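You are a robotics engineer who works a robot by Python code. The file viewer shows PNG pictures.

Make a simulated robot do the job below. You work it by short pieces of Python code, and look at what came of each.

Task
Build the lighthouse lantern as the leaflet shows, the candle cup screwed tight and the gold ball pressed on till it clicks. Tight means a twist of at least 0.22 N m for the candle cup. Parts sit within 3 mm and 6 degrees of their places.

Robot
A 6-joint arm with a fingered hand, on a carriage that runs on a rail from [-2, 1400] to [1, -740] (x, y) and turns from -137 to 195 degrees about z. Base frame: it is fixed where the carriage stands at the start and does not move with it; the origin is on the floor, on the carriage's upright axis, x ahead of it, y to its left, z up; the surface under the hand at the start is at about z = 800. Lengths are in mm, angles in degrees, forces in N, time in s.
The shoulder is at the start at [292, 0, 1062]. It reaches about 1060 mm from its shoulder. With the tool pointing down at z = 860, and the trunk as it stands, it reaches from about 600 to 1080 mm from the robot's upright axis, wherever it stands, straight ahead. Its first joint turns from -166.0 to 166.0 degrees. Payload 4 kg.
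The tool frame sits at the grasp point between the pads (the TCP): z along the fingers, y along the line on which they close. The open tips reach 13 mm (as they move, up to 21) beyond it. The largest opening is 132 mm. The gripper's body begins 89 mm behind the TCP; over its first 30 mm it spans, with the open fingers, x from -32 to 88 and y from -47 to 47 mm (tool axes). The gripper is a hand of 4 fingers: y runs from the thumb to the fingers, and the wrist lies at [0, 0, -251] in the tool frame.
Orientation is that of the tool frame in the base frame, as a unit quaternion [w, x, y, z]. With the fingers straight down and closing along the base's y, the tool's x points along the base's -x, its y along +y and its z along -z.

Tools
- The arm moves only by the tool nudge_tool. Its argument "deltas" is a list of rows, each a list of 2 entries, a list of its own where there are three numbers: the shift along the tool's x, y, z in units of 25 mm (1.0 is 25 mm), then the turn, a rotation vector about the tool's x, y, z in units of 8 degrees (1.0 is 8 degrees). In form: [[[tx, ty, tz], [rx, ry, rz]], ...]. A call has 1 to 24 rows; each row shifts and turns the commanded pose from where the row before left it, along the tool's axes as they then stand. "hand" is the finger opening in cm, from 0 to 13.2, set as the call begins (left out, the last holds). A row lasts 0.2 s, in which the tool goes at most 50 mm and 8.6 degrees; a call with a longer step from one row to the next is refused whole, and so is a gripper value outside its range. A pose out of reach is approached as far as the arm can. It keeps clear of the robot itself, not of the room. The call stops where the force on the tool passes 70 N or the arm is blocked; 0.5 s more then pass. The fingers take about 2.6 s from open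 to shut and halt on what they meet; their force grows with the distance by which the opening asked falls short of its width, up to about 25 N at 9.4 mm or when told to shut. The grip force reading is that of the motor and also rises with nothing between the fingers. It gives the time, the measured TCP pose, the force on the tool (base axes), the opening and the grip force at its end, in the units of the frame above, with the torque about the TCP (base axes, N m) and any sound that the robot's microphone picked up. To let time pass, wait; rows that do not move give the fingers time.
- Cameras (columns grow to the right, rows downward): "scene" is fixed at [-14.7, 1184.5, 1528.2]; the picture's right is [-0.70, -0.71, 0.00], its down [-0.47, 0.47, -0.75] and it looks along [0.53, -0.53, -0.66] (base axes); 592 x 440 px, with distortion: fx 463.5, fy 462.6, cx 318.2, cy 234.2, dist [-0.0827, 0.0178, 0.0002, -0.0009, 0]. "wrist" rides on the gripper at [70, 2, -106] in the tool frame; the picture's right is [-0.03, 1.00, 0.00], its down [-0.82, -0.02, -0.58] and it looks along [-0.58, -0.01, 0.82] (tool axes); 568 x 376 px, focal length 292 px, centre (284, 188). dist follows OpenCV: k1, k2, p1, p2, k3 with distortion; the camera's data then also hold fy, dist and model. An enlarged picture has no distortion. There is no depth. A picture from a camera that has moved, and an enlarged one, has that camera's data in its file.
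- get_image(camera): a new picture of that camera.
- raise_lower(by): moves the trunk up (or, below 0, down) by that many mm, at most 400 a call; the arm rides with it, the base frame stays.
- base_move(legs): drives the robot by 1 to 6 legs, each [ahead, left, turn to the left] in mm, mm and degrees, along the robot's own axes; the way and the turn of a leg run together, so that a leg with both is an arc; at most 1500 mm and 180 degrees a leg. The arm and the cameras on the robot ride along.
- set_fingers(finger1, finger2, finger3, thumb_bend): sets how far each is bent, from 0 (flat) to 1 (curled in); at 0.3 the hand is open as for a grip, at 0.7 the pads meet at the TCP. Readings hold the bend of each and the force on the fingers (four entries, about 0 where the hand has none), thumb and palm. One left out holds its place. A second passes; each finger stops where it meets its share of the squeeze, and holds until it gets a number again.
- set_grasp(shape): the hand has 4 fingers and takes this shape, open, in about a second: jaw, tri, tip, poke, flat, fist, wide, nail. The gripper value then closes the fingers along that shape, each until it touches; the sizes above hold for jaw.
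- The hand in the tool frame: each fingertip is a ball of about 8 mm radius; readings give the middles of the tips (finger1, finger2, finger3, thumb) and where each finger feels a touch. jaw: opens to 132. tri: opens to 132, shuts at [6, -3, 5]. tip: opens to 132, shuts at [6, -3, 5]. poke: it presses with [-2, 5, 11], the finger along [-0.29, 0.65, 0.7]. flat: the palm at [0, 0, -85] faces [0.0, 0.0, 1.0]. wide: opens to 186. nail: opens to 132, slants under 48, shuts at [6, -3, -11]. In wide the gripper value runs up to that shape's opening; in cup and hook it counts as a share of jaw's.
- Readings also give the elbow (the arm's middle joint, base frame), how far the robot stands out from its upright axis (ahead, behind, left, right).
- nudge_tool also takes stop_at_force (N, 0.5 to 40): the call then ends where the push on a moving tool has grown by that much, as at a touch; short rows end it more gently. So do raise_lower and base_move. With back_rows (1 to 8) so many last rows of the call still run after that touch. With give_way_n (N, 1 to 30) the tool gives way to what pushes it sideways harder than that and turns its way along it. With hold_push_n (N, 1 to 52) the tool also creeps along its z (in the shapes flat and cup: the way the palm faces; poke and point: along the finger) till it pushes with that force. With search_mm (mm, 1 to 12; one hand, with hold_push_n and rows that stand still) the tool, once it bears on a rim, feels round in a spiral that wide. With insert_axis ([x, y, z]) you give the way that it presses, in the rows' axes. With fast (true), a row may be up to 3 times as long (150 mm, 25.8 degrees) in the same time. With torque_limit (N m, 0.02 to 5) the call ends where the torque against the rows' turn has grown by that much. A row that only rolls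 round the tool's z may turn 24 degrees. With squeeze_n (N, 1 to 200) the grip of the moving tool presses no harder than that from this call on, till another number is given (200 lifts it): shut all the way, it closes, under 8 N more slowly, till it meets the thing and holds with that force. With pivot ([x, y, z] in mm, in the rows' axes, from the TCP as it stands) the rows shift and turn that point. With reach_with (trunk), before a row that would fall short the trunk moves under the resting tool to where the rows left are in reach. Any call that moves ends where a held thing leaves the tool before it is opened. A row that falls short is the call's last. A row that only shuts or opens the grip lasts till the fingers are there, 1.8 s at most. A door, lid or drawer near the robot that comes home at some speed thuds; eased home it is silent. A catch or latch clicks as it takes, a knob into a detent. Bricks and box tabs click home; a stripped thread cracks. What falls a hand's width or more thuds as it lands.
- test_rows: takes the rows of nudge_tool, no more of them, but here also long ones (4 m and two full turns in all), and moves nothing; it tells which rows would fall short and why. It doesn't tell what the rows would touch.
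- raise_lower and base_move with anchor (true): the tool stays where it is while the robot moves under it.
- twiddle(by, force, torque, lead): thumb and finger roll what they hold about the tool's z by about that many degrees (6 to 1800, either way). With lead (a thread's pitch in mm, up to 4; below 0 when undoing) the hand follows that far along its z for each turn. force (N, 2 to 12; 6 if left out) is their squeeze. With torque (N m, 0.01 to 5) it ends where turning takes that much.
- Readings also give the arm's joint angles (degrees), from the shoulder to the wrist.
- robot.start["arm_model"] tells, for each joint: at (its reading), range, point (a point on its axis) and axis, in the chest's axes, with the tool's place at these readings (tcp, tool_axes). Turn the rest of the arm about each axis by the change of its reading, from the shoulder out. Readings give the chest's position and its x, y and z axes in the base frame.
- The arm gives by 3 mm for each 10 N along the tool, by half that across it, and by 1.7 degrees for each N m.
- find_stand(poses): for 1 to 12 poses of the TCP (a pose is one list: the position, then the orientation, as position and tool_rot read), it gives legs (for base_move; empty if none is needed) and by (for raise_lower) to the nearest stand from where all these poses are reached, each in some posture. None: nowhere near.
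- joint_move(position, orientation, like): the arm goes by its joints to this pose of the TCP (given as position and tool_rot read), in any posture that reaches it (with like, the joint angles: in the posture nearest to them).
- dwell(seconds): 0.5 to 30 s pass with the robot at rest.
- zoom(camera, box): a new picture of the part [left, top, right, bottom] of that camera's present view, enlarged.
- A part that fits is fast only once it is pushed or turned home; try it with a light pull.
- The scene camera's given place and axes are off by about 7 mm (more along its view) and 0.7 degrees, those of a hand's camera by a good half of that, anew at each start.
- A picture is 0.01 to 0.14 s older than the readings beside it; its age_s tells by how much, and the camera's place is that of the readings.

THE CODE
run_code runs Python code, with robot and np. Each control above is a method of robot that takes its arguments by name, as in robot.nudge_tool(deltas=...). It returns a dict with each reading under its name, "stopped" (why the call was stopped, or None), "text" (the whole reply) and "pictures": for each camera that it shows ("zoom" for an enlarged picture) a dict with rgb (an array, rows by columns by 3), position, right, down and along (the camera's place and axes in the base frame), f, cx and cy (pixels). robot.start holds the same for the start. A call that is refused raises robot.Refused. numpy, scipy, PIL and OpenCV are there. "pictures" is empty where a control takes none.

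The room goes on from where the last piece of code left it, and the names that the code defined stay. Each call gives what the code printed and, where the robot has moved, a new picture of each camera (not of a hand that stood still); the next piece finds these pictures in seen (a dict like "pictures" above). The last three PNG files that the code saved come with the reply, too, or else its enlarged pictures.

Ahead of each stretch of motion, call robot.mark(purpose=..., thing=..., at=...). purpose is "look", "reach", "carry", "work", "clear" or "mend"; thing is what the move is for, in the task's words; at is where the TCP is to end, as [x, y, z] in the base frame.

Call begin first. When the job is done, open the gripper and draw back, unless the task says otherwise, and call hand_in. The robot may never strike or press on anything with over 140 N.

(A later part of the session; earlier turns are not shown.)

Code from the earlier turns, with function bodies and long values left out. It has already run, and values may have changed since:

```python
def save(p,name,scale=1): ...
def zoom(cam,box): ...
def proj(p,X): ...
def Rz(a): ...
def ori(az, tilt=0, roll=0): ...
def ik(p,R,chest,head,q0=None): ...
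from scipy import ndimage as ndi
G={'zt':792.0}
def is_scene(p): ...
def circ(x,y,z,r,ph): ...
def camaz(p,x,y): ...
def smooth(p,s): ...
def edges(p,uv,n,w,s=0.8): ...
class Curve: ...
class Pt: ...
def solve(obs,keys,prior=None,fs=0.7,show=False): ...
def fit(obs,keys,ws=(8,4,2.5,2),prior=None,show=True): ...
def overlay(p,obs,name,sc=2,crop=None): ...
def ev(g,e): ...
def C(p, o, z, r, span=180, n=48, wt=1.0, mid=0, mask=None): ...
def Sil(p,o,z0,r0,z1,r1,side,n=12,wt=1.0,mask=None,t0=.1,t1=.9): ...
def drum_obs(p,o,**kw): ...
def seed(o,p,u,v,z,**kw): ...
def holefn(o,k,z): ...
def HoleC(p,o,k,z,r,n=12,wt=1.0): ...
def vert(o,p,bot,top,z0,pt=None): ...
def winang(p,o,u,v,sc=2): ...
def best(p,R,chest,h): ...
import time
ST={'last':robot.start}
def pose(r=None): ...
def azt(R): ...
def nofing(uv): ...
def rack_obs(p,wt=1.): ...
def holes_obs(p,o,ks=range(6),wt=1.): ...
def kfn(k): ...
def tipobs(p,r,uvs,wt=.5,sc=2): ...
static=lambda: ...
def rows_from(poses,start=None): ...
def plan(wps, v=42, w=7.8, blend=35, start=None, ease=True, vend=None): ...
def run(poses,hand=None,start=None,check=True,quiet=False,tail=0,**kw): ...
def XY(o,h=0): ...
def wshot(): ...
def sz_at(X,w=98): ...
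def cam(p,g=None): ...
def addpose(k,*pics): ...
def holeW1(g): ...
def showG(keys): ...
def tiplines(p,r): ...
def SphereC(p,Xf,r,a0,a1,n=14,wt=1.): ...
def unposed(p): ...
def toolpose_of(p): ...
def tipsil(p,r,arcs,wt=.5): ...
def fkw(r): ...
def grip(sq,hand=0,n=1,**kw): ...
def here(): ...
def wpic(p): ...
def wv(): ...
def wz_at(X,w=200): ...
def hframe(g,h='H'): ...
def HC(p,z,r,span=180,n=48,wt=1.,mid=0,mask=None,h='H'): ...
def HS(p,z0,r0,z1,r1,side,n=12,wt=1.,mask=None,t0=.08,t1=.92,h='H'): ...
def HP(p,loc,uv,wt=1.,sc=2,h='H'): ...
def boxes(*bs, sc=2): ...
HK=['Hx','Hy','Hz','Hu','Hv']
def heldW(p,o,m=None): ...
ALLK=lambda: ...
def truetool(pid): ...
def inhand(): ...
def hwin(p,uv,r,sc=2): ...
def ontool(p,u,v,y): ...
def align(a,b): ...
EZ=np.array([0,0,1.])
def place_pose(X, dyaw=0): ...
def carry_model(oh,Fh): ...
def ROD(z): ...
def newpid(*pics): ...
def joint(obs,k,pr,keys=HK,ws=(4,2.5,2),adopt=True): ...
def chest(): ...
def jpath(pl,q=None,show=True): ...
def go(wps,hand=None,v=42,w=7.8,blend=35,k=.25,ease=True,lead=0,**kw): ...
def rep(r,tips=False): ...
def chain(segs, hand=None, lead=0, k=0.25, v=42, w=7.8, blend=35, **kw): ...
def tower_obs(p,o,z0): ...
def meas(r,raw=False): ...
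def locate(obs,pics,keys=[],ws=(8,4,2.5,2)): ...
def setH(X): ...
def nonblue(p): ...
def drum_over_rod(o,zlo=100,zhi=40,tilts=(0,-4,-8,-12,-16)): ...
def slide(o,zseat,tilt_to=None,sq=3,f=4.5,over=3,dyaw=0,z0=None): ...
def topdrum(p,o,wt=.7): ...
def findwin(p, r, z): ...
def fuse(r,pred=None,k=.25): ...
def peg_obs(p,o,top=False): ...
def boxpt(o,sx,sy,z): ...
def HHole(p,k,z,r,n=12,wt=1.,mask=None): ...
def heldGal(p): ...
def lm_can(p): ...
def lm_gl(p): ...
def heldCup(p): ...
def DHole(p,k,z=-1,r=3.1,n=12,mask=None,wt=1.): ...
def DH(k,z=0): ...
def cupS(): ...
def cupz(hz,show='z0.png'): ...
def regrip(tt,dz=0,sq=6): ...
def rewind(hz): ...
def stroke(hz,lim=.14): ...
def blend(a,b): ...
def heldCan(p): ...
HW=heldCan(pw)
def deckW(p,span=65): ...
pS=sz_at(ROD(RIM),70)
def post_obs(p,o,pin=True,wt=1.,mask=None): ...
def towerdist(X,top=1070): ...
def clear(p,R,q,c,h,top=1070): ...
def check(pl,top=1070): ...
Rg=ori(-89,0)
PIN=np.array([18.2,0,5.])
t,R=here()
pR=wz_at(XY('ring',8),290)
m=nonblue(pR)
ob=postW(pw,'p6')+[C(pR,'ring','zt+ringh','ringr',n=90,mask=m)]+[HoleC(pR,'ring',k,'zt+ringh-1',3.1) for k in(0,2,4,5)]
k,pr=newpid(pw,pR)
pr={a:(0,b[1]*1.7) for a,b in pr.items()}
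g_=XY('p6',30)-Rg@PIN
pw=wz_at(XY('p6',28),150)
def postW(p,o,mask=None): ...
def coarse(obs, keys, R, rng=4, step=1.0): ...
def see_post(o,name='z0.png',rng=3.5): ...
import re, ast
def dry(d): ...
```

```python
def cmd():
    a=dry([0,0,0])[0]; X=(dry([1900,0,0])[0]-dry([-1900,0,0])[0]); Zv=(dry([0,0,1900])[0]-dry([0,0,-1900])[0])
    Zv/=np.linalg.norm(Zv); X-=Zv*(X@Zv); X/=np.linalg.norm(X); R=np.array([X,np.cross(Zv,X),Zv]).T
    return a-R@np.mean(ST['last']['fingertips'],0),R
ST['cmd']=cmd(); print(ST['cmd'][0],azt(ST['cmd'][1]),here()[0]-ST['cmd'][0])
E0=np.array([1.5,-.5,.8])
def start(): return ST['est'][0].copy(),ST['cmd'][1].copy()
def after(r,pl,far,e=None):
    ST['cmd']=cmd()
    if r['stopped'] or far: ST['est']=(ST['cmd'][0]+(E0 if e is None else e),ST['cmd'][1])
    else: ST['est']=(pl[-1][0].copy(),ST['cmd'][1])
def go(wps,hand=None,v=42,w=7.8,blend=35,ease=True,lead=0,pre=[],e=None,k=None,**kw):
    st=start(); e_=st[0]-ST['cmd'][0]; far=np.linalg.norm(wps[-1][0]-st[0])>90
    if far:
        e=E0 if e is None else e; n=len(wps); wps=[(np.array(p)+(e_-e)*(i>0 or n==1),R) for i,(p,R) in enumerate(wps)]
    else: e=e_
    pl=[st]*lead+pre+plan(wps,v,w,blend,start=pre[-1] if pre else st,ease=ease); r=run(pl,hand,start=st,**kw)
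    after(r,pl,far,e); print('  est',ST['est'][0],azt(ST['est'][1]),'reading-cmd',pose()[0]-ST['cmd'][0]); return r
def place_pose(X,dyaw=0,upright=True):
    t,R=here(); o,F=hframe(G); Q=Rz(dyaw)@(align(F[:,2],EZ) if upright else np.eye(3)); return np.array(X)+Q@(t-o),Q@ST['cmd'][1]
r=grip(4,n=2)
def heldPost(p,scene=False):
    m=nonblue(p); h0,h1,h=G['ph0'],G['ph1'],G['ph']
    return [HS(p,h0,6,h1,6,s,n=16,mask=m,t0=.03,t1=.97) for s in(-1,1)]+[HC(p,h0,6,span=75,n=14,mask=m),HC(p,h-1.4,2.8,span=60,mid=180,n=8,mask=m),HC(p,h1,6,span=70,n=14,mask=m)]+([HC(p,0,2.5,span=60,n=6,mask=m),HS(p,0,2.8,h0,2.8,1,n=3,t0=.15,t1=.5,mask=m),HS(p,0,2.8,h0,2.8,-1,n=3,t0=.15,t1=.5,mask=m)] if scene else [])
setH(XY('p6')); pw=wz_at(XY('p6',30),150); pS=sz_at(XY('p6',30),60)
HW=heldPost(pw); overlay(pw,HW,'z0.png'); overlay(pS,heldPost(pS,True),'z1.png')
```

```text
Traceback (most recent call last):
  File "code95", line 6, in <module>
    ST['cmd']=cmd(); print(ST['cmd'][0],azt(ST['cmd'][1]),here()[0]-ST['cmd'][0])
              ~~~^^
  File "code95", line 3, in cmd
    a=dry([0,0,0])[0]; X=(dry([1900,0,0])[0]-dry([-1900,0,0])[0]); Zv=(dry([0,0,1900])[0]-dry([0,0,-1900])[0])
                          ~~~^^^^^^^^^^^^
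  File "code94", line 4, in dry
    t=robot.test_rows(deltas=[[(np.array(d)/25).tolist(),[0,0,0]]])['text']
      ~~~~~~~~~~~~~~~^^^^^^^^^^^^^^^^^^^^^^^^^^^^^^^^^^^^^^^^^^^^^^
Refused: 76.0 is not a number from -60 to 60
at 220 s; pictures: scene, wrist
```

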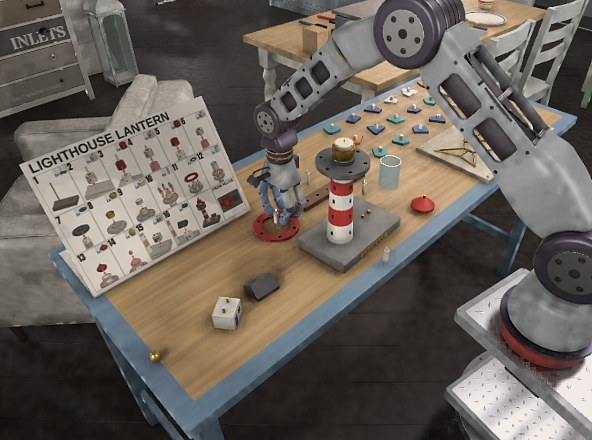

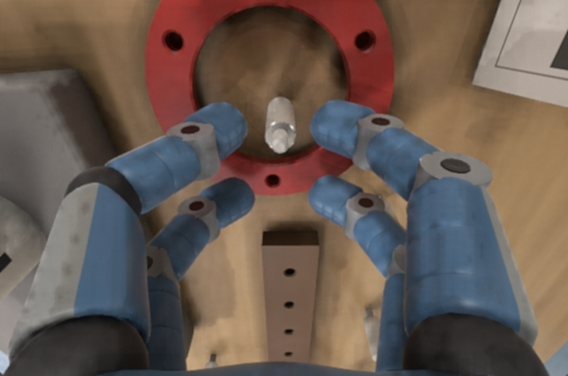

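```python
def cmd():
    d=[dry(v)[0] for v in([1000.3,0,0],[-1000.3,0,0],[0,0,1000.6],[0,0,-1000.6])]; a=np.mean(d,0); X=d[0]-d[1]; Zv=d[2]-d[3]
    Zv/=np.linalg.norm(Zv); X-=Zv*(X@Zv); X/=np.linalg.norm(X); R=np.array([X,np.cross(Zv,X),Zv]).T
    return a-R@np.mean(ST['last']['fingertips'],0),R
t0=time.time(); ST['cmd']=cmd(); print(ST['cmd'][0],azt(ST['cmd'][1]),here()[0]-ST['cmd'][0],time.time()-t0)
E0=np.array([1.5,-.5,.8])
def start(): return ST['est'][0].copy(),ST['cmd'][1].copy()
def after(r,pl,far,e=None):
    ST['cmd']=cmd()
    if r['stopped'] or far: ST['est']=(ST['cmd'][0]+(E0 if e is None else e),ST['cmd'][1])
    else: ST['est']=(pl[-1][0].copy(),ST['cmd'][1])
def go(wps,hand=None,v=42,w=7.8,blend=35,ease=True,lead=0,pre=[],e=None,k=None,**kw):
    st=start(); e_=st[0]-ST['cmd'][0]; far=np.linalg.norm(wps[-1][0]-st[0])>90
    if far:
        e=E0 if e is None else e; n=len(wps); wps=[(np.array(p)+(e_-e)*(i>0 or n==1),R) for i,(p,R) in enumerate(wps)]
    else: e=e_
    pl=[st]*lead+pre+plan(wps,v,w,blend,start=pre[-1] if pre else st,ease=ease); r=run(pl,hand,start=st,**kw)
    after(r,pl,far,e); print('  est',ST['est'][0],azt(ST['est'][1]),'reading-cmd',pose()[0]-ST['cmd'][0]); return r
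def place_pose(X,dyaw=0,upright=True):
    t,R=here(); o,F=hframe(G); Q=Rz(dyaw)@(align(F[:,2],EZ) if upright else np.eye(3)); return np.array(X)+Q@(t-o),Q@ST['cmd'][1]
r=grip(4,n=2)
def heldPost(p,scene=False):
    m=nonblue(p); h0,h1,h=G['ph0'],G['ph1'],G['ph']
    return [HS(p,h0,6,h1,6,s,n=16,mask=m,t0=.03,t1=.97) for s in(-1,1)]+[HC(p,h0,6,span=75,n=14,mask=m),HC(p,h-1.4,2.8,span=60,mid=180,n=8,mask=m),HC(p,h1,6,span=70,n=14,mask=m)]+([HC(p,0,2.5,span=60,n=6,mask=m),HS(p,0,2.8,h0,2.8,1,n=3,t0=.15,t1=.5,mask=m),HS(p,0,2.8,h0,2.8,-1,n=3,t0=.15,t1=.5,mask=m)] if scene else [])
setH(XY('p6')); pw=wz_at(XY('p6',30),150); pS=sz_at(XY('p6',30),60)
HW=heldPost(pw); overlay(pw,HW,'z0.png'); overlay(pS,heldPost(pS,True),'z1.png')
```

```text
[673.12 620.91 833.2 ] [-89.11  -0.96   0.06] [2.34 0.57 0.56] 1.6053001880645752
t 221.5 p [672.8 621.4 832.5] ori [-88.7   -1.05  -0.07] F [0.7, 0.1, 0.6] T [-0.01, 0.0, 0.0] w 3.6 ff [2.6, 0.0, 0.0, 0.0, 2.6, 0.0] q [71.4 45.4 89.6  1.3 44.8  5.7] ['mean force: [0.23, 0.03, 0.18]']
  tips [[17.5, 13.0, 5.0], [-18.4, 6.8, 6.0], [-17.9, -6.8, 4.9], [18.9, -10.4, 5.2]] touch [[19.2, 7.9, 4.9], None, None, [20.7, -3.3, 6.0]]
at 221 s; pictures: scene, wrist, z0.png, z1.png
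```

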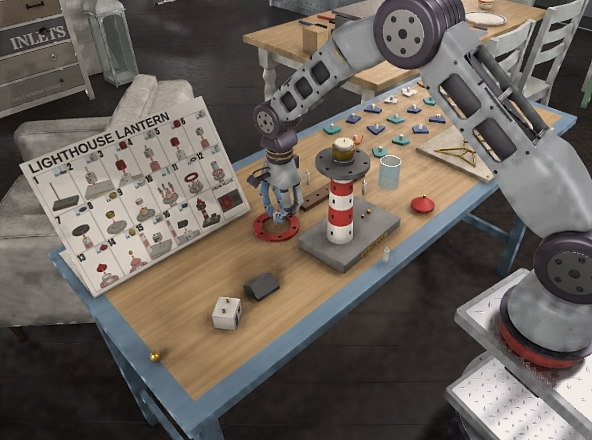

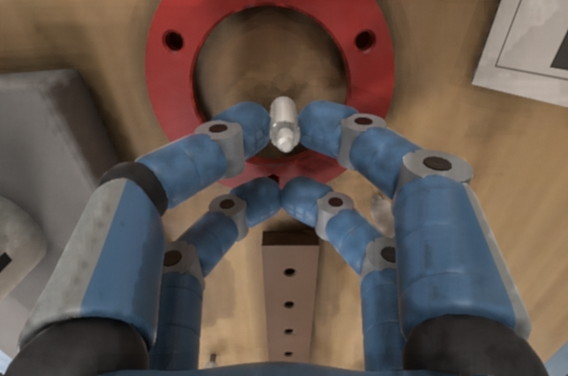

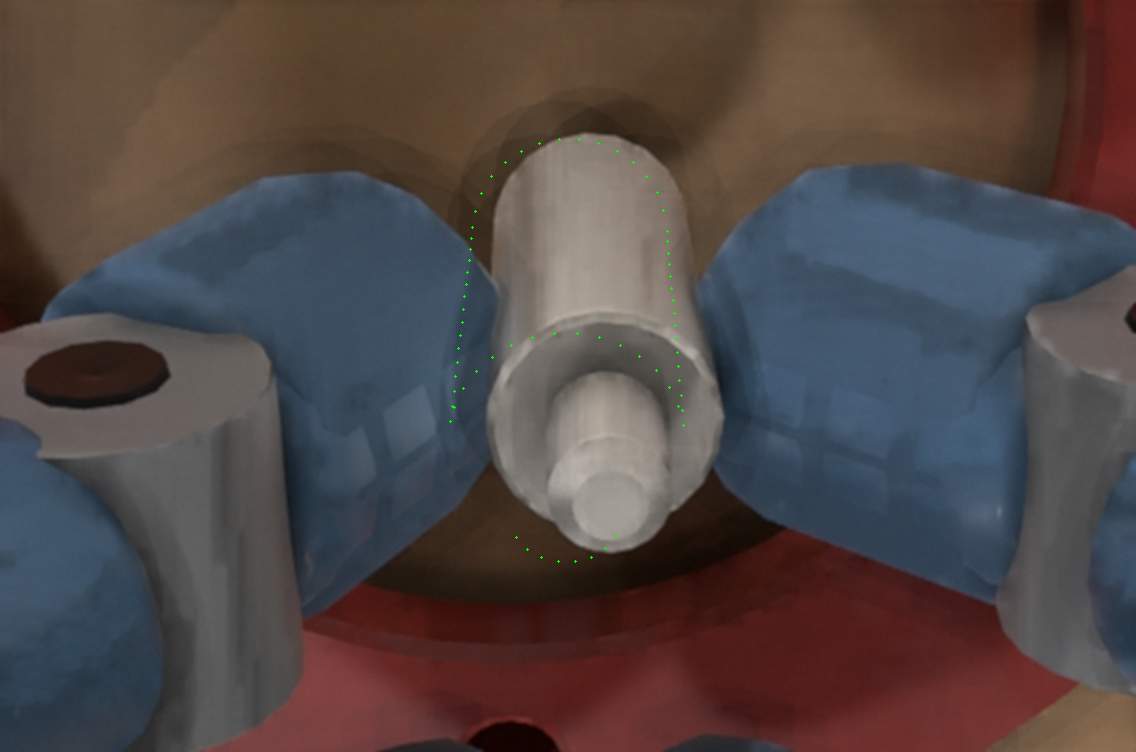

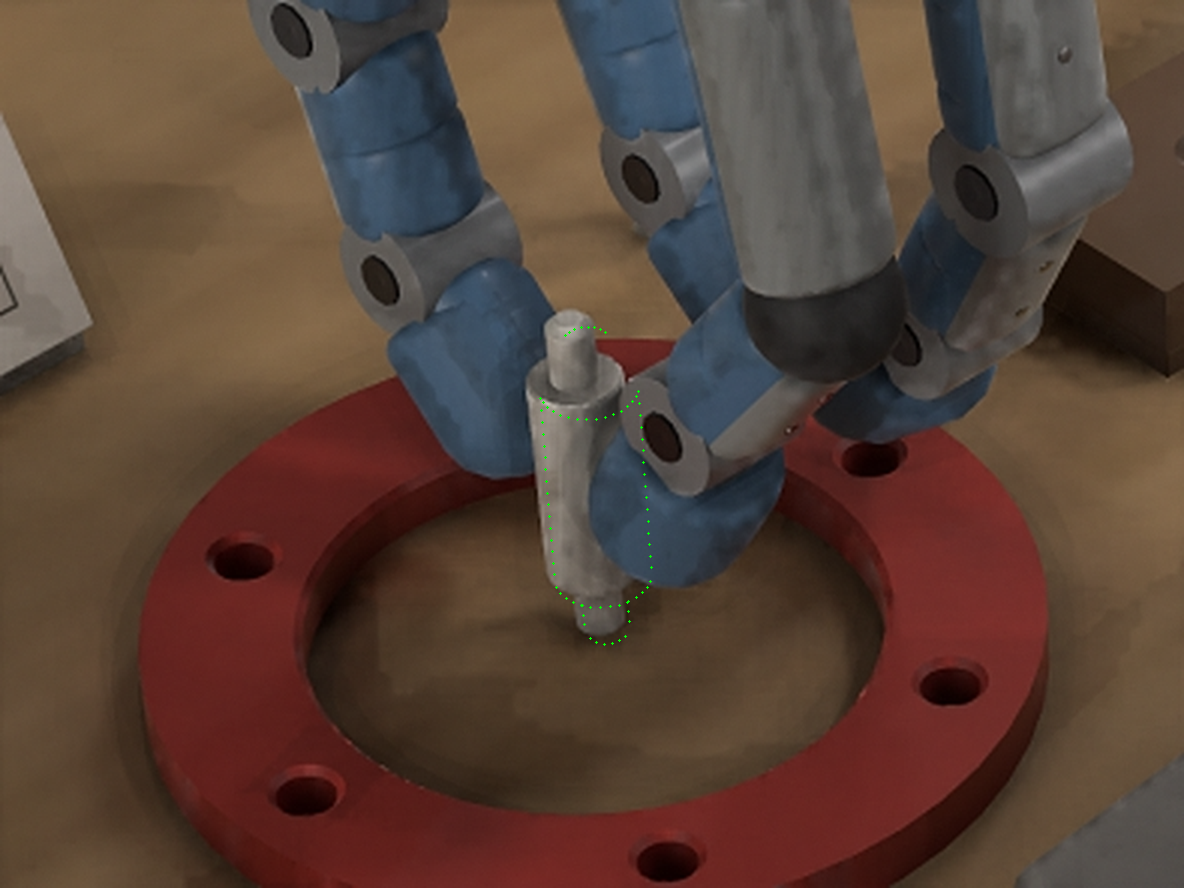

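```python
save(zoom('scene',[0,0,592,440]),'a.png',2); save(wv(),'b.png',2); ps=sz_at([675.7,639,825],98); save(ps,'c.png',2)
```

```text
at 221 s; pictures: a.png, b.png, c.png
```

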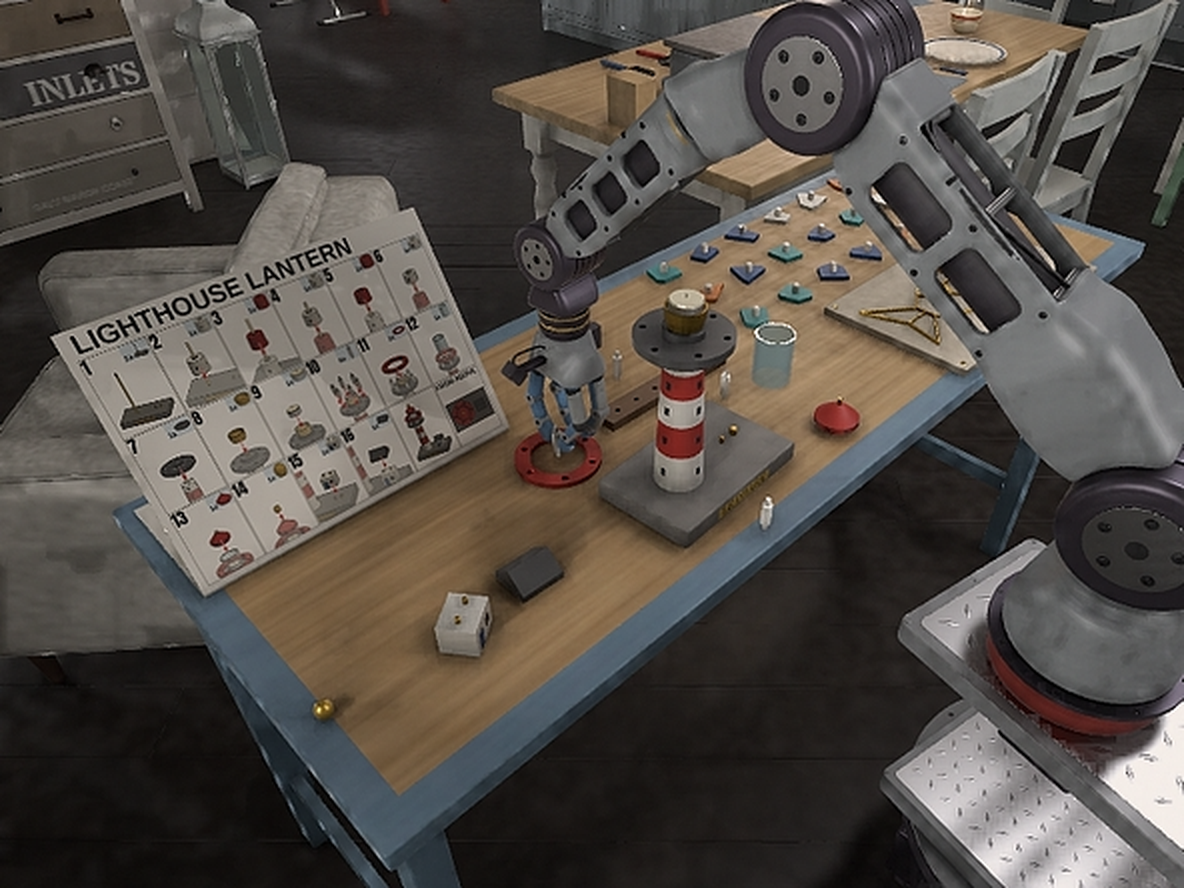

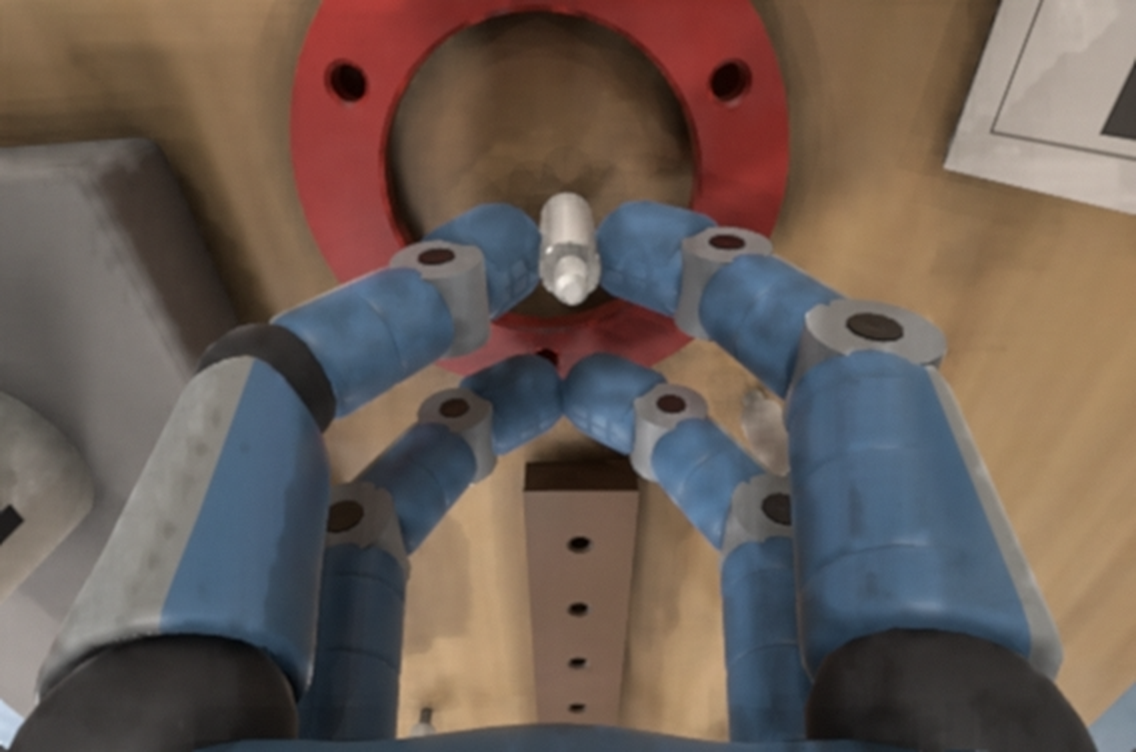

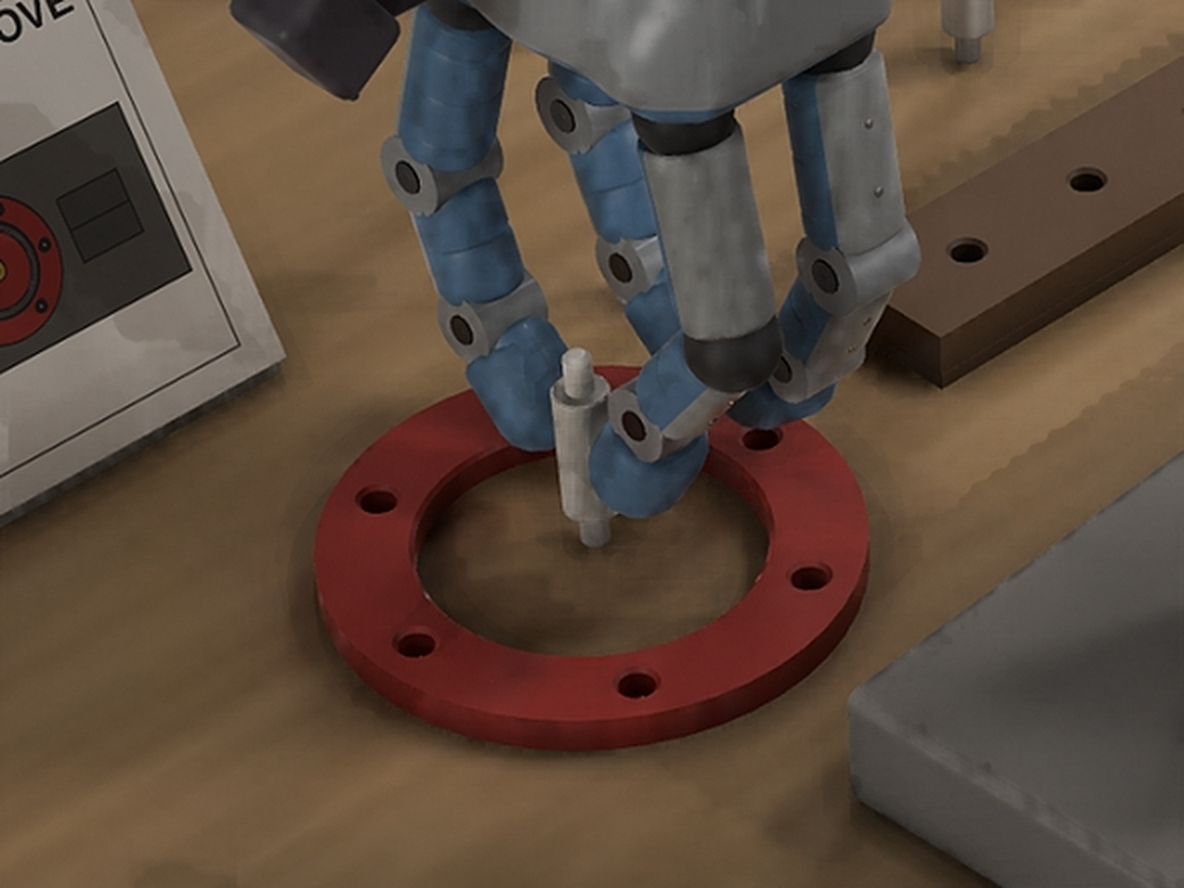

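```python
pw=wz_at(XY('p6',30),150); setH([G['p6x'],G['p6y'],G['zt']]); 
ob=heldPost(pw)+heldPost(ps,True)
pr={'Hz':(G['zt'],1.)}
fit(ob,HK,ws=(8,5,3,2),prior=pr)
overlay(pw,ob,'a.png'); overlay(ps,ob,'b.png')
oh,Fh=inhand(); print(oh,Fh[:,2], oh+30*Fh[:,2])
for k in range(6): print(k,G['Da']+60*k,DH(k))
```

```text
Hx=676.79(0.07) Hy=640.06(0.08) Hz=801.16(0.16) Hu=-1.27(0.15) Hv=0.49(0.14) | med res 0.79
[18.49  1.67 32.63] [ 0.01 -0.02 -1.  ] [18.81  1.01  2.64]
0 90.99842825828024 [ 519.26  627.79 1029.16]
1 150.99842825828023 [ 479.83  604.09 1029.16]
2 210.99842825828023 [ 480.63  558.1  1029.16]
3 270.9984282582802 [ 520.86  535.8  1029.16]
4 330.9984282582802 [ 560.29  559.49 1029.16]
5 390.9984282582802 [ 559.49  605.48 1029.16]
at 221 s; pictures: a.png, b.png
```

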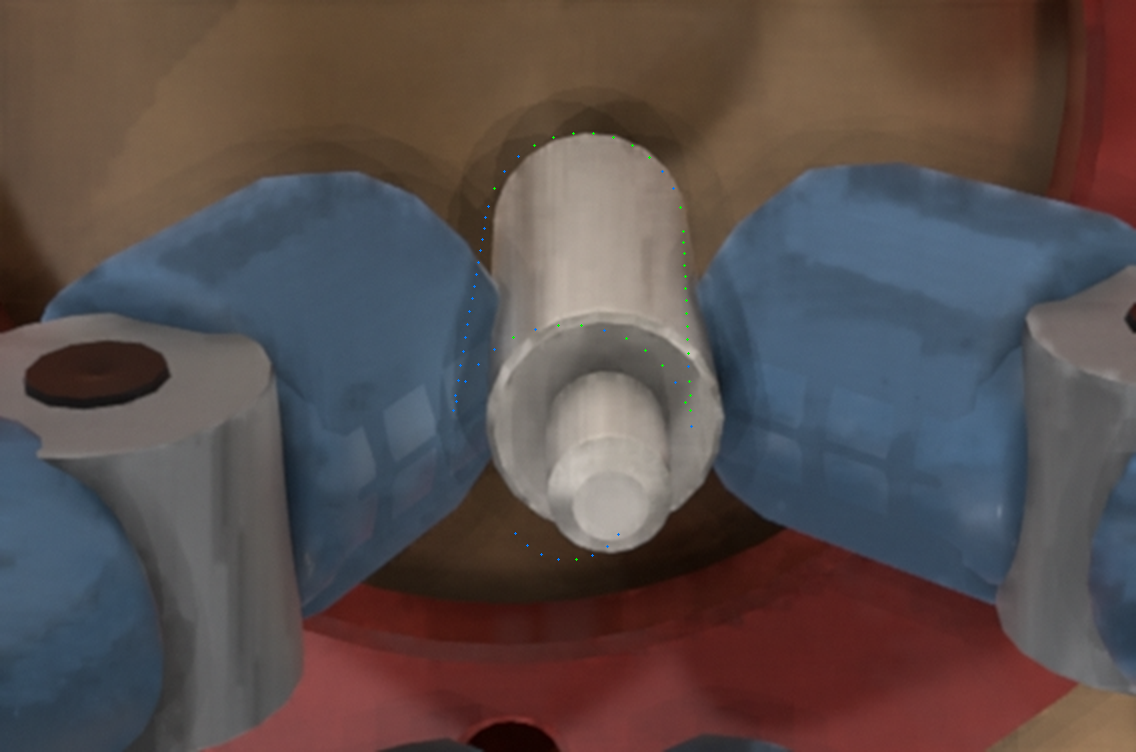

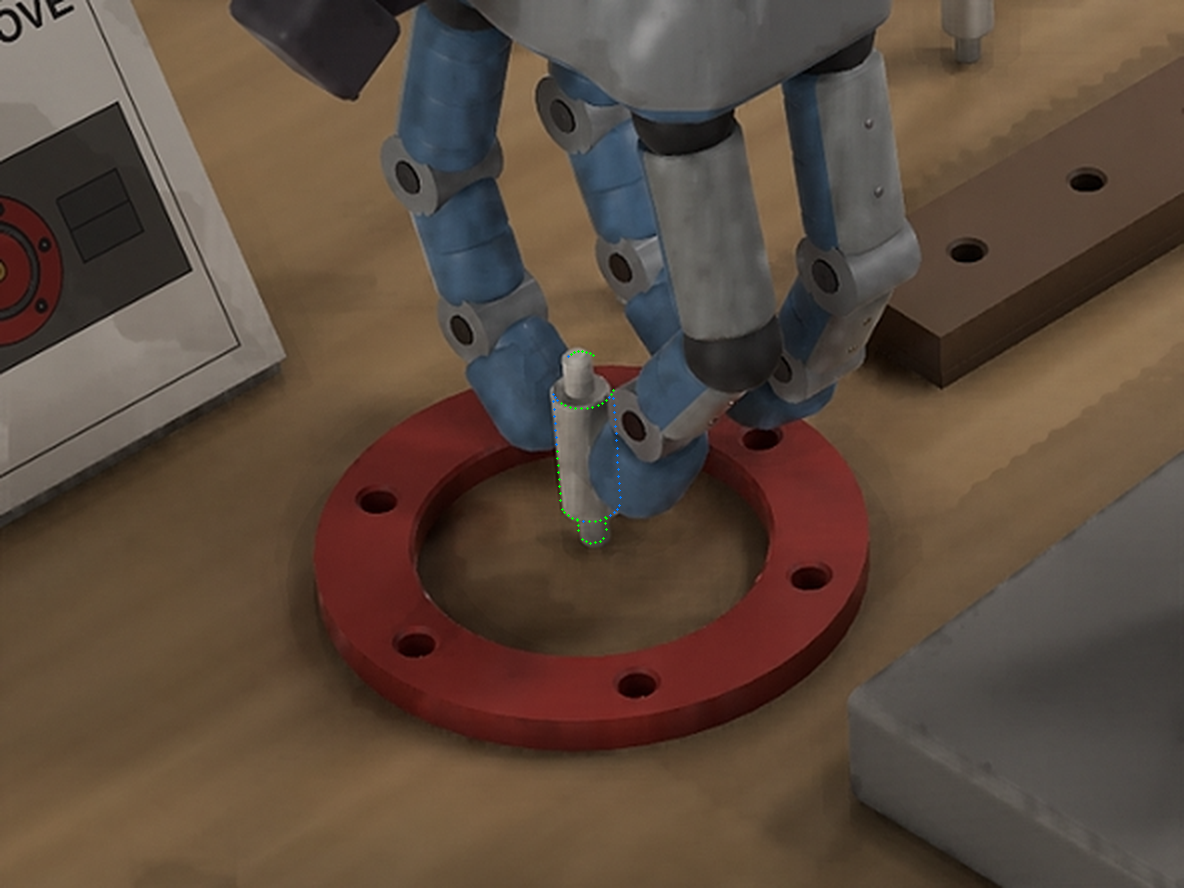

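```python
def support(obs,g):
    sc=0; cs={}
    for o in obs:
        if not isinstance(o,Curve): continue
        if 'gm' not in o.p:
            im=smooth(o.p,2.0); o.p['gm']=(np.stack([ndi.sobel(im[...,c],1) for c in range(3)],-1),np.stack([ndi.sobel(im[...,c],0) for c in range(3)],-1))
        c=cs.get(id(o.p)) or cs.setdefault(id(o.p),cam(o.p,g)); uv=proj(c,o.fn(g,c,o.t)); gx,gy=o.p['gm']; H,W=gx.shape[:2]
        i=np.clip(uv[:,1].astype(int),0,H-1); j=np.clip(uv[:,0].astype(int),0,W-1)
        v=np.linalg.norm(gx[i,j]*o.n[:,:1]+gy[i,j]*o.n[:,1:],axis=-1); sc+=np.sqrt(v).sum()
    return sc
def searchH(obs,zp=30,rp=2.,ra=6.,n=2500,keepz=.5):
    # random search of the held pose about its point at height zp
    for o in obs: o.snap(2)
    o0,F0=hframe(G); c0=o0+zp*F0[:,2]; x0=np.r_[c0,G['Hu'],G['Hv']]; rs=np.random.RandomState(0); sd=np.array([rp,rp,keepz,ra,ra])
    def mk(x):
        g=dict(G); g.update(Hu=x[3],Hv=x[4]); a=hframe(g)[1][:,2]; o=x[:3]-zp*a; g.update(Hx=o[0],Hy=o[1],Hz=o[2]); return g
    best=(support(obs,mk(x0)),x0)
    for ph,(m,s) in enumerate([(n//2,1),(n//4,.35),(n//4,.12)]):
        for i in range(m):
            x=(x0 if ph==0 else best[1])+sd*s*rs.uniform(-1,1,5); v=support(obs,mk(x))
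            if v>best[0]: best=(v,x)
    G.update({k:mk(best[1])[k] for k in HK})
def heldPost(p,scene=False):
    m=nonblue(p); h0,h1,h=G['ph0'],G['ph1'],G['ph']
    L=[HS(p,h0,6,h1,6,s,n=16,mask=m,t0=.03,t1=.97) for s in(-1,1)]+[HC(p,h0,6,span=75,n=14,mask=m),HC(p,h-1.3,2.8,span=70,mid=180,n=10,mask=m)]
    if scene: return L+[HC(p,h1,6,span=70,n=10,mask=m),HC(p,0,2.3,span=60,n=6,mask=m),HS(p,0,2.8,h0,2.8,1,n=3,t0=.15,t1=.5,mask=m),HS(p,0,2.8,h0,2.8,-1,n=3,t0=.15,t1=.5,mask=m),HS(p,h1,2.8,h,2.8,1,n=3,t0=.55,t1=.85,mask=m),HS(p,h1,2.8,h,2.8,-1,n=3,t0=.55,t1=.85,mask=m)]
    return L+[HC(p,h1-.4,6,span=25,mid=s*100,n=6) for s in(-1,1)]+[HC(p,h1-.2,5.7,span=60,n=12,wt=.5)]
setH([G['p6x']+.5,G['p6y']+.5,G['zt']])
ob=heldPost(pw)+heldPost(ps,True); searchH(ob,ra=8)
fit(ob,HK,ws=(3,2,2),prior={'Hz':(G['zt'],1.)})
overlay(pw,ob,'a.png'); overlay(ps,ob,'b.png',crop=(400,250,800,650))
oh,Fh=inhand(); print(oh,Fh[:,2], oh+30*Fh[:,2])
```

```text
Hx=676.75(0.04) Hy=639.53(0.05) Hz=799.93(0.12) Hu=1.37(0.07) Hv=0.85(0.08) | med res 0.45
[17.96  1.62 33.87] [ 0.02  0.02 -1.  ] [18.45  2.34  3.88]
at 221 s; pictures: a.png, b.png
```

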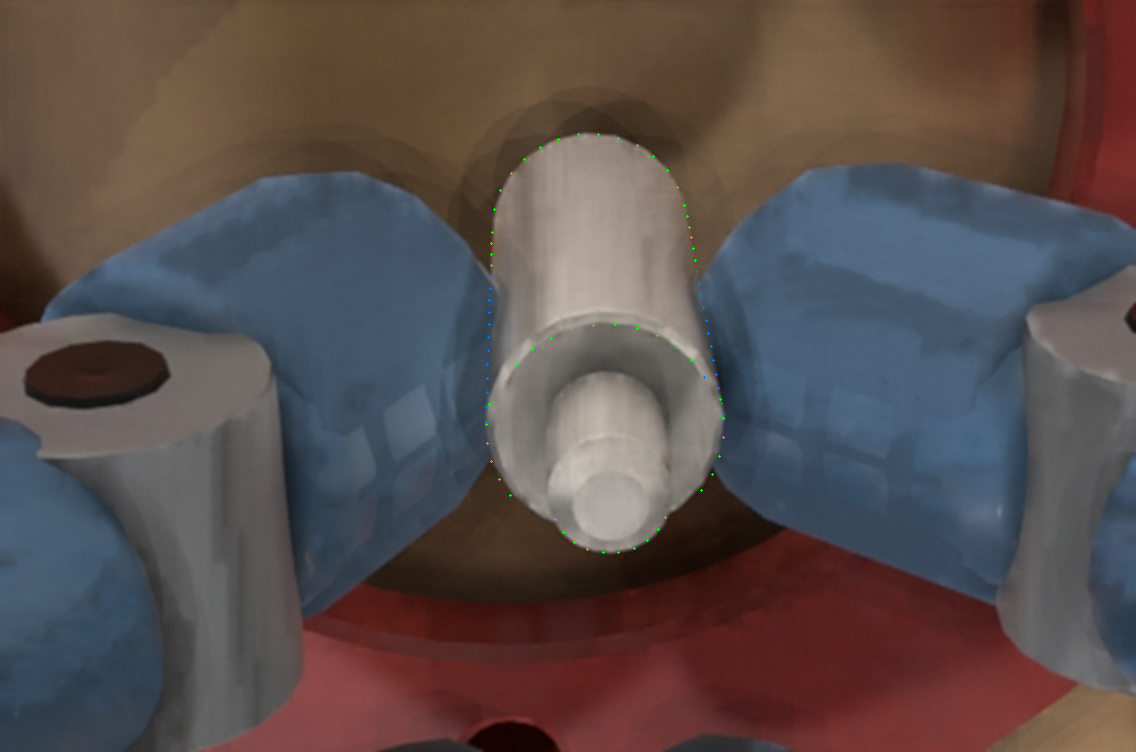

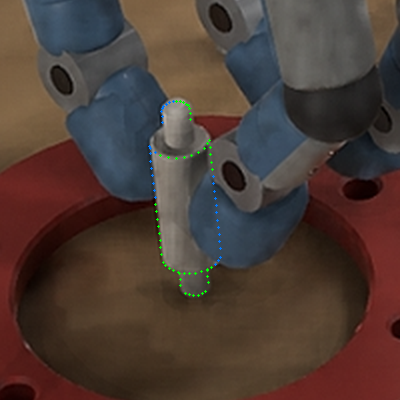

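```python
OH=(oh,Fh)
def post_target(k,az,dz,oh=None):
    oh=OH[0] if oh is None else oh; R=ori(az); return DH(k,dz)-R@oh,R
t,R=start(); T,RT=post_target(2,-149,7)
wps=[(t+[0,0,30],R),(np.array([660,612,1090.]),ori(-110)),(np.array([590,585,1135.]),ori(-132)),(np.r_[T[:2],1130],RT),(T,RT)]
pl=plan(wps,42,7.8,35,start=start()); cl=check(pl)
print(T,[ (p.round(0)) for p,_ in pl])
```

```text
end [ 77.   3. 117.   0.  60.  62.   0.] min|J6| 47.0 J5 -0.0 1.0 J7 6.0 62.0 max step [1. 5. 7. 0. 5. 7.] err 0.0 rows 15
   clearance forearm,wrist,hand [50. 57. 23.] at rows [ 0  2 14]
[ 464.4   550.24 1070.03] [array([675., 621., 855.]), array([673., 620., 896.]), array([670., 618., 938.]), array([668., 617., 980.]), array([ 665.,  615., 1021.]), array([ 662.,  613., 1063.]), array([ 650.,  608., 1094.]), array([ 627.,  599., 1111.]), array([ 602.,  590., 1127.]), array([ 569.,  579., 1134.]), array([ 529.,  568., 1133.]), array([ 489.,  557., 1131.]), array([ 466.,  551., 1112.]), array([ 464.,  550., 1085.]), array([ 464.,  550., 1070.])]
at 221 s; pictures: none, as the robot has not moved
```

```python
robot.mark(purpose='carry',thing='post',at=list(post_target(2,-149,-8.8)[0]))
r=go(wps); print(r['fingertips'],r['touch'])
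carry_model(*OH)
def look_post(k):
    global pw,pd,ps
    pw=wz_at(DH(k,25),150); pd=wv(); ps=sz_at(DH(k,15),110)
look_post(2); save(pd,'a.png',2); save(pw,'b.png',2); save(ps,'c.png',2)
```

```text
t 224.9 p [ 462.3  550.4 1069.6] ori [-148.9     0.02   -0.36] F [0.4, -0.5, -0.4] T [-0.03, -0.03, 0.01] w 4.0 ff [3.4, 0.0, 0.1, 0.0, 3.4, 0.0] q [ 76.7   3.1 116.9   0.2  60.2  61.4] []
  est [ 464.82  550.14 1069.72] [-149.01    0.01    0.  ] reading-cmd [-1.02 -0.24  0.68]
[[17.5, 13.0, 5.0], [-18.3, 6.9, 4.2], [-17.6, -6.5, 3.3], [18.9, -10.4, 5.2]] [[19.2, 8.4, 5.2], None, None, [20.5, -3.9, 5.2]]
at 225 s; pictures: scene, wrist, a.png, b.png, c.png
```

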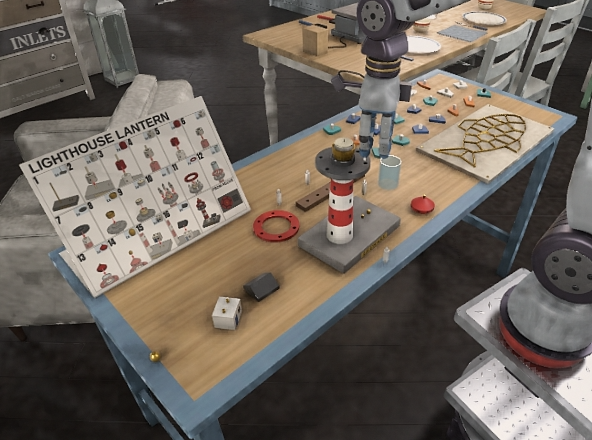

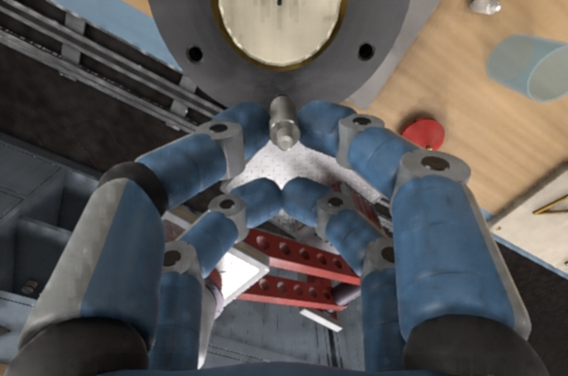

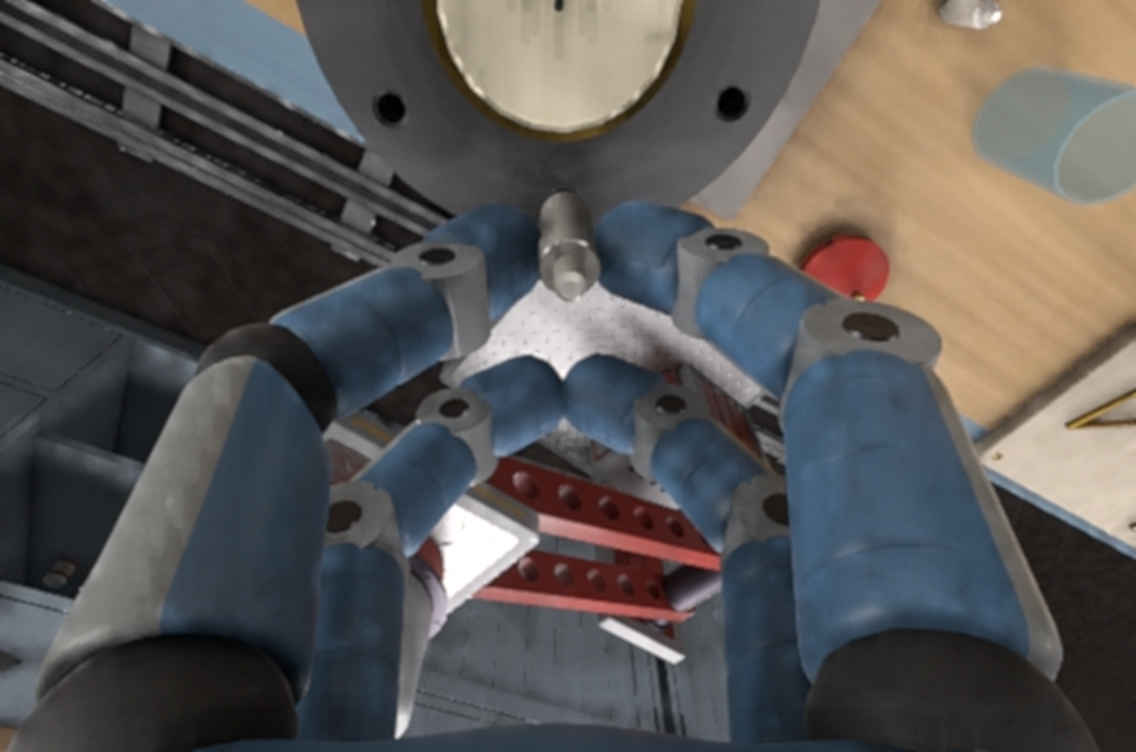

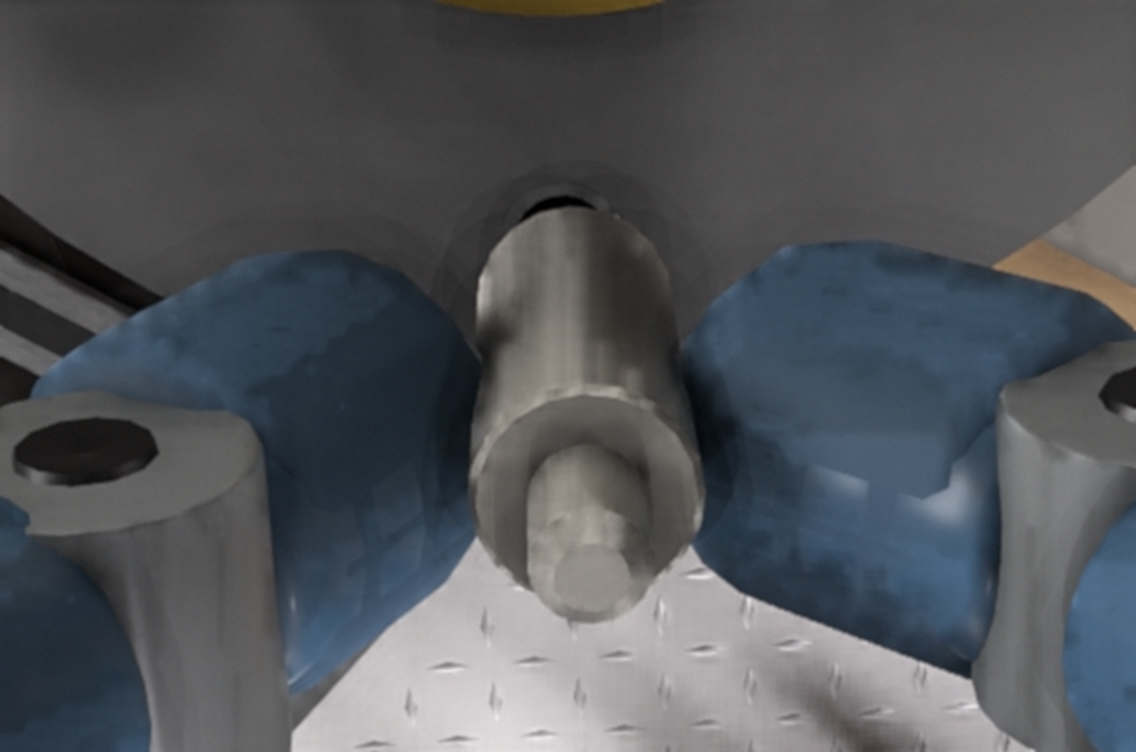

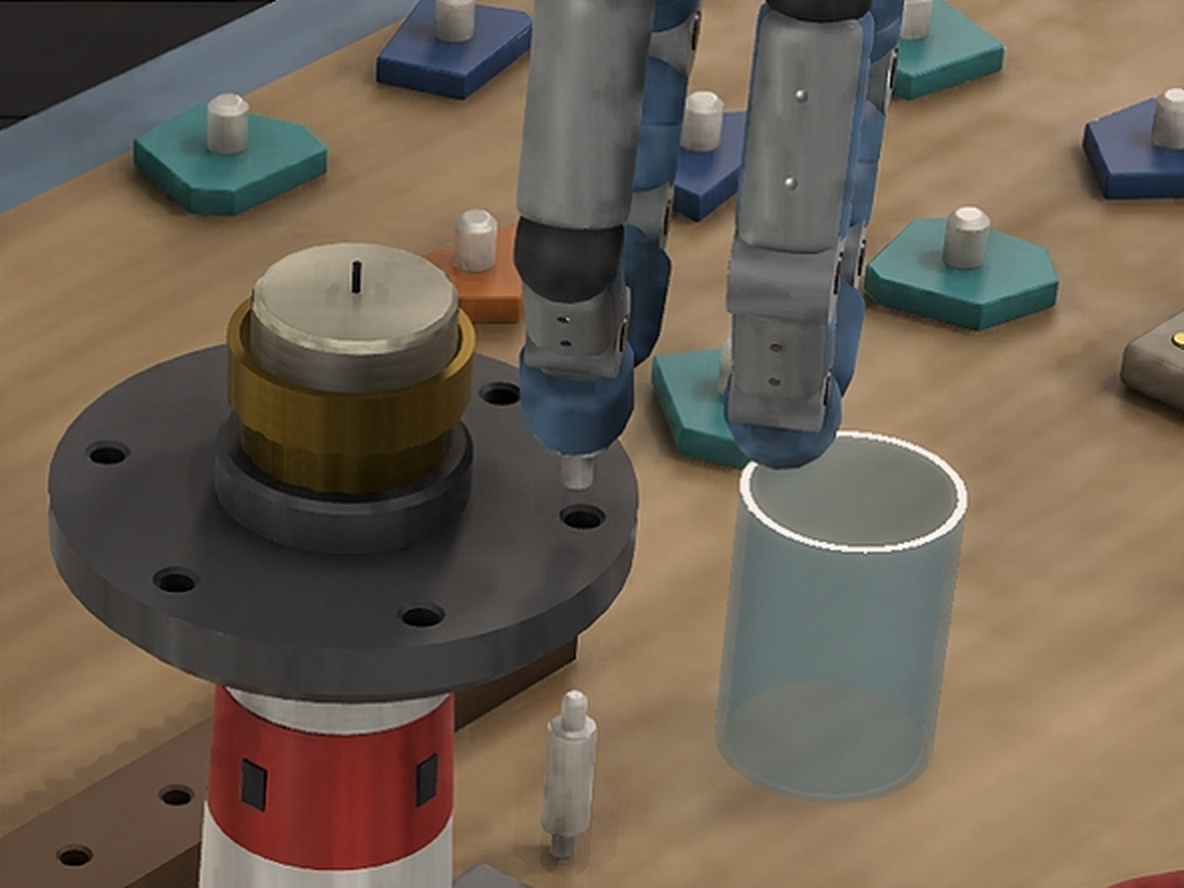

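```python
FILLED=set()
def DPost(p,k,mask=None):
    # a seated post in hole k (upright)
    X=DH(k); o='q%d'%k; G[o+'x'],G[o+'y']=X[:2]
    return [Sil(p,o,'Dz',6,'Dz+29.7',6,s,n=10,t0=.05,t1=.95,mask=mask,wt=.5) for s in(-1,1)]+[C(p,o,'Dz+.3',6,span=75,n=12,mask=mask)]
def deck_obs(p,k):
    m=nonblue(p)
    L=[C(p,'D','Dz',56,n=90,span=100,mid=(G['Da']+60*k-camaz(p,G['Dx'],G['Dy'])),mask=m)]
    for j in((k-1)%6,(k+1)%6):
        L+=DPost(p,j,m) if j in FILLED else [DHole(p,j,mask=m,n=16)]
    return L
def pin_scene(p):
    m=nonblue(p); h0=G['ph0']
    return [HC(p,0,2.3,span=60,n=8,mask=m),HS(p,0,2.8,h0,2.8,1,n=5,t0=.15,t1=.6,mask=m),HS(p,0,2.8,h0,2.8,-1,n=5,t0=.15,t1=.6,mask=m)]
pd=wpic(zoom('wrist',[130,0,430,198.6]))
k,pr=newpid(pd,pw)
od=deck_obs(pd,2)
for i in range(3): pr[f'{k}_{i}']=(0,3)
fit(od,list(pr),ws=(6,3,2),prior=pr); ST['est']=truetool(k); carry_model(*OH); print([round(G[h],2) for h in HK])
op=heldPost(pw); searchH(op,rp=1,ra=3,n=1200,keepz=.2)
os_=pin_scene(ps); oh_=[DHole(ps,j,n=16) for j in(0,1,2,5)]
pr['Hz']=(G['Hz'],1.)
fit(od+op+os_,HK+list(pr)[:-1],ws=(3,2,2),prior=pr); ST['est']=truetool(k)
for o in oh_: o.snap(3)
overlay(pd,od,'a.png'); overlay(pw,op+[DHole(pw,2)],'b.png'); overlay(ps,os_+oh_+heldPost(ps,True),'c.png')
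print('pin - hole',hframe(G)[0]-DH(2), inhand()[0], here()[0])
```

```text
v37_0=1.12(0.33) v37_1=0.39(0.33) v37_2=0.42(0.13) v37_3=0.01(0.12) v37_4=-0.03(0.12) v37_5=0.16(0.07) | med res 0.26
[np.float64(482.31), np.float64(558.28), np.float64(1036.26), np.float64(1.49), np.float64(-0.7)]
Hx=482.40(0.06) Hy=558.44(0.07) Hz=1035.75(0.11) Hu=1.30(0.14) Hv=-0.55(0.14) v37_0=1.16(0.31) v37_1=0.41(0.33) v37_2=0.44(0.13) v37_3=0.00(0.11) v37_4=-0.02(0.11) v37_5=0.16(0.07) | med res 0.23
pin - hole [1.77 0.34 6.59] [16.88  1.13 34.8 ] [ 467.37  550.62 1070.54]
at 225 s; pictures: a.png, b.png, c.png
```

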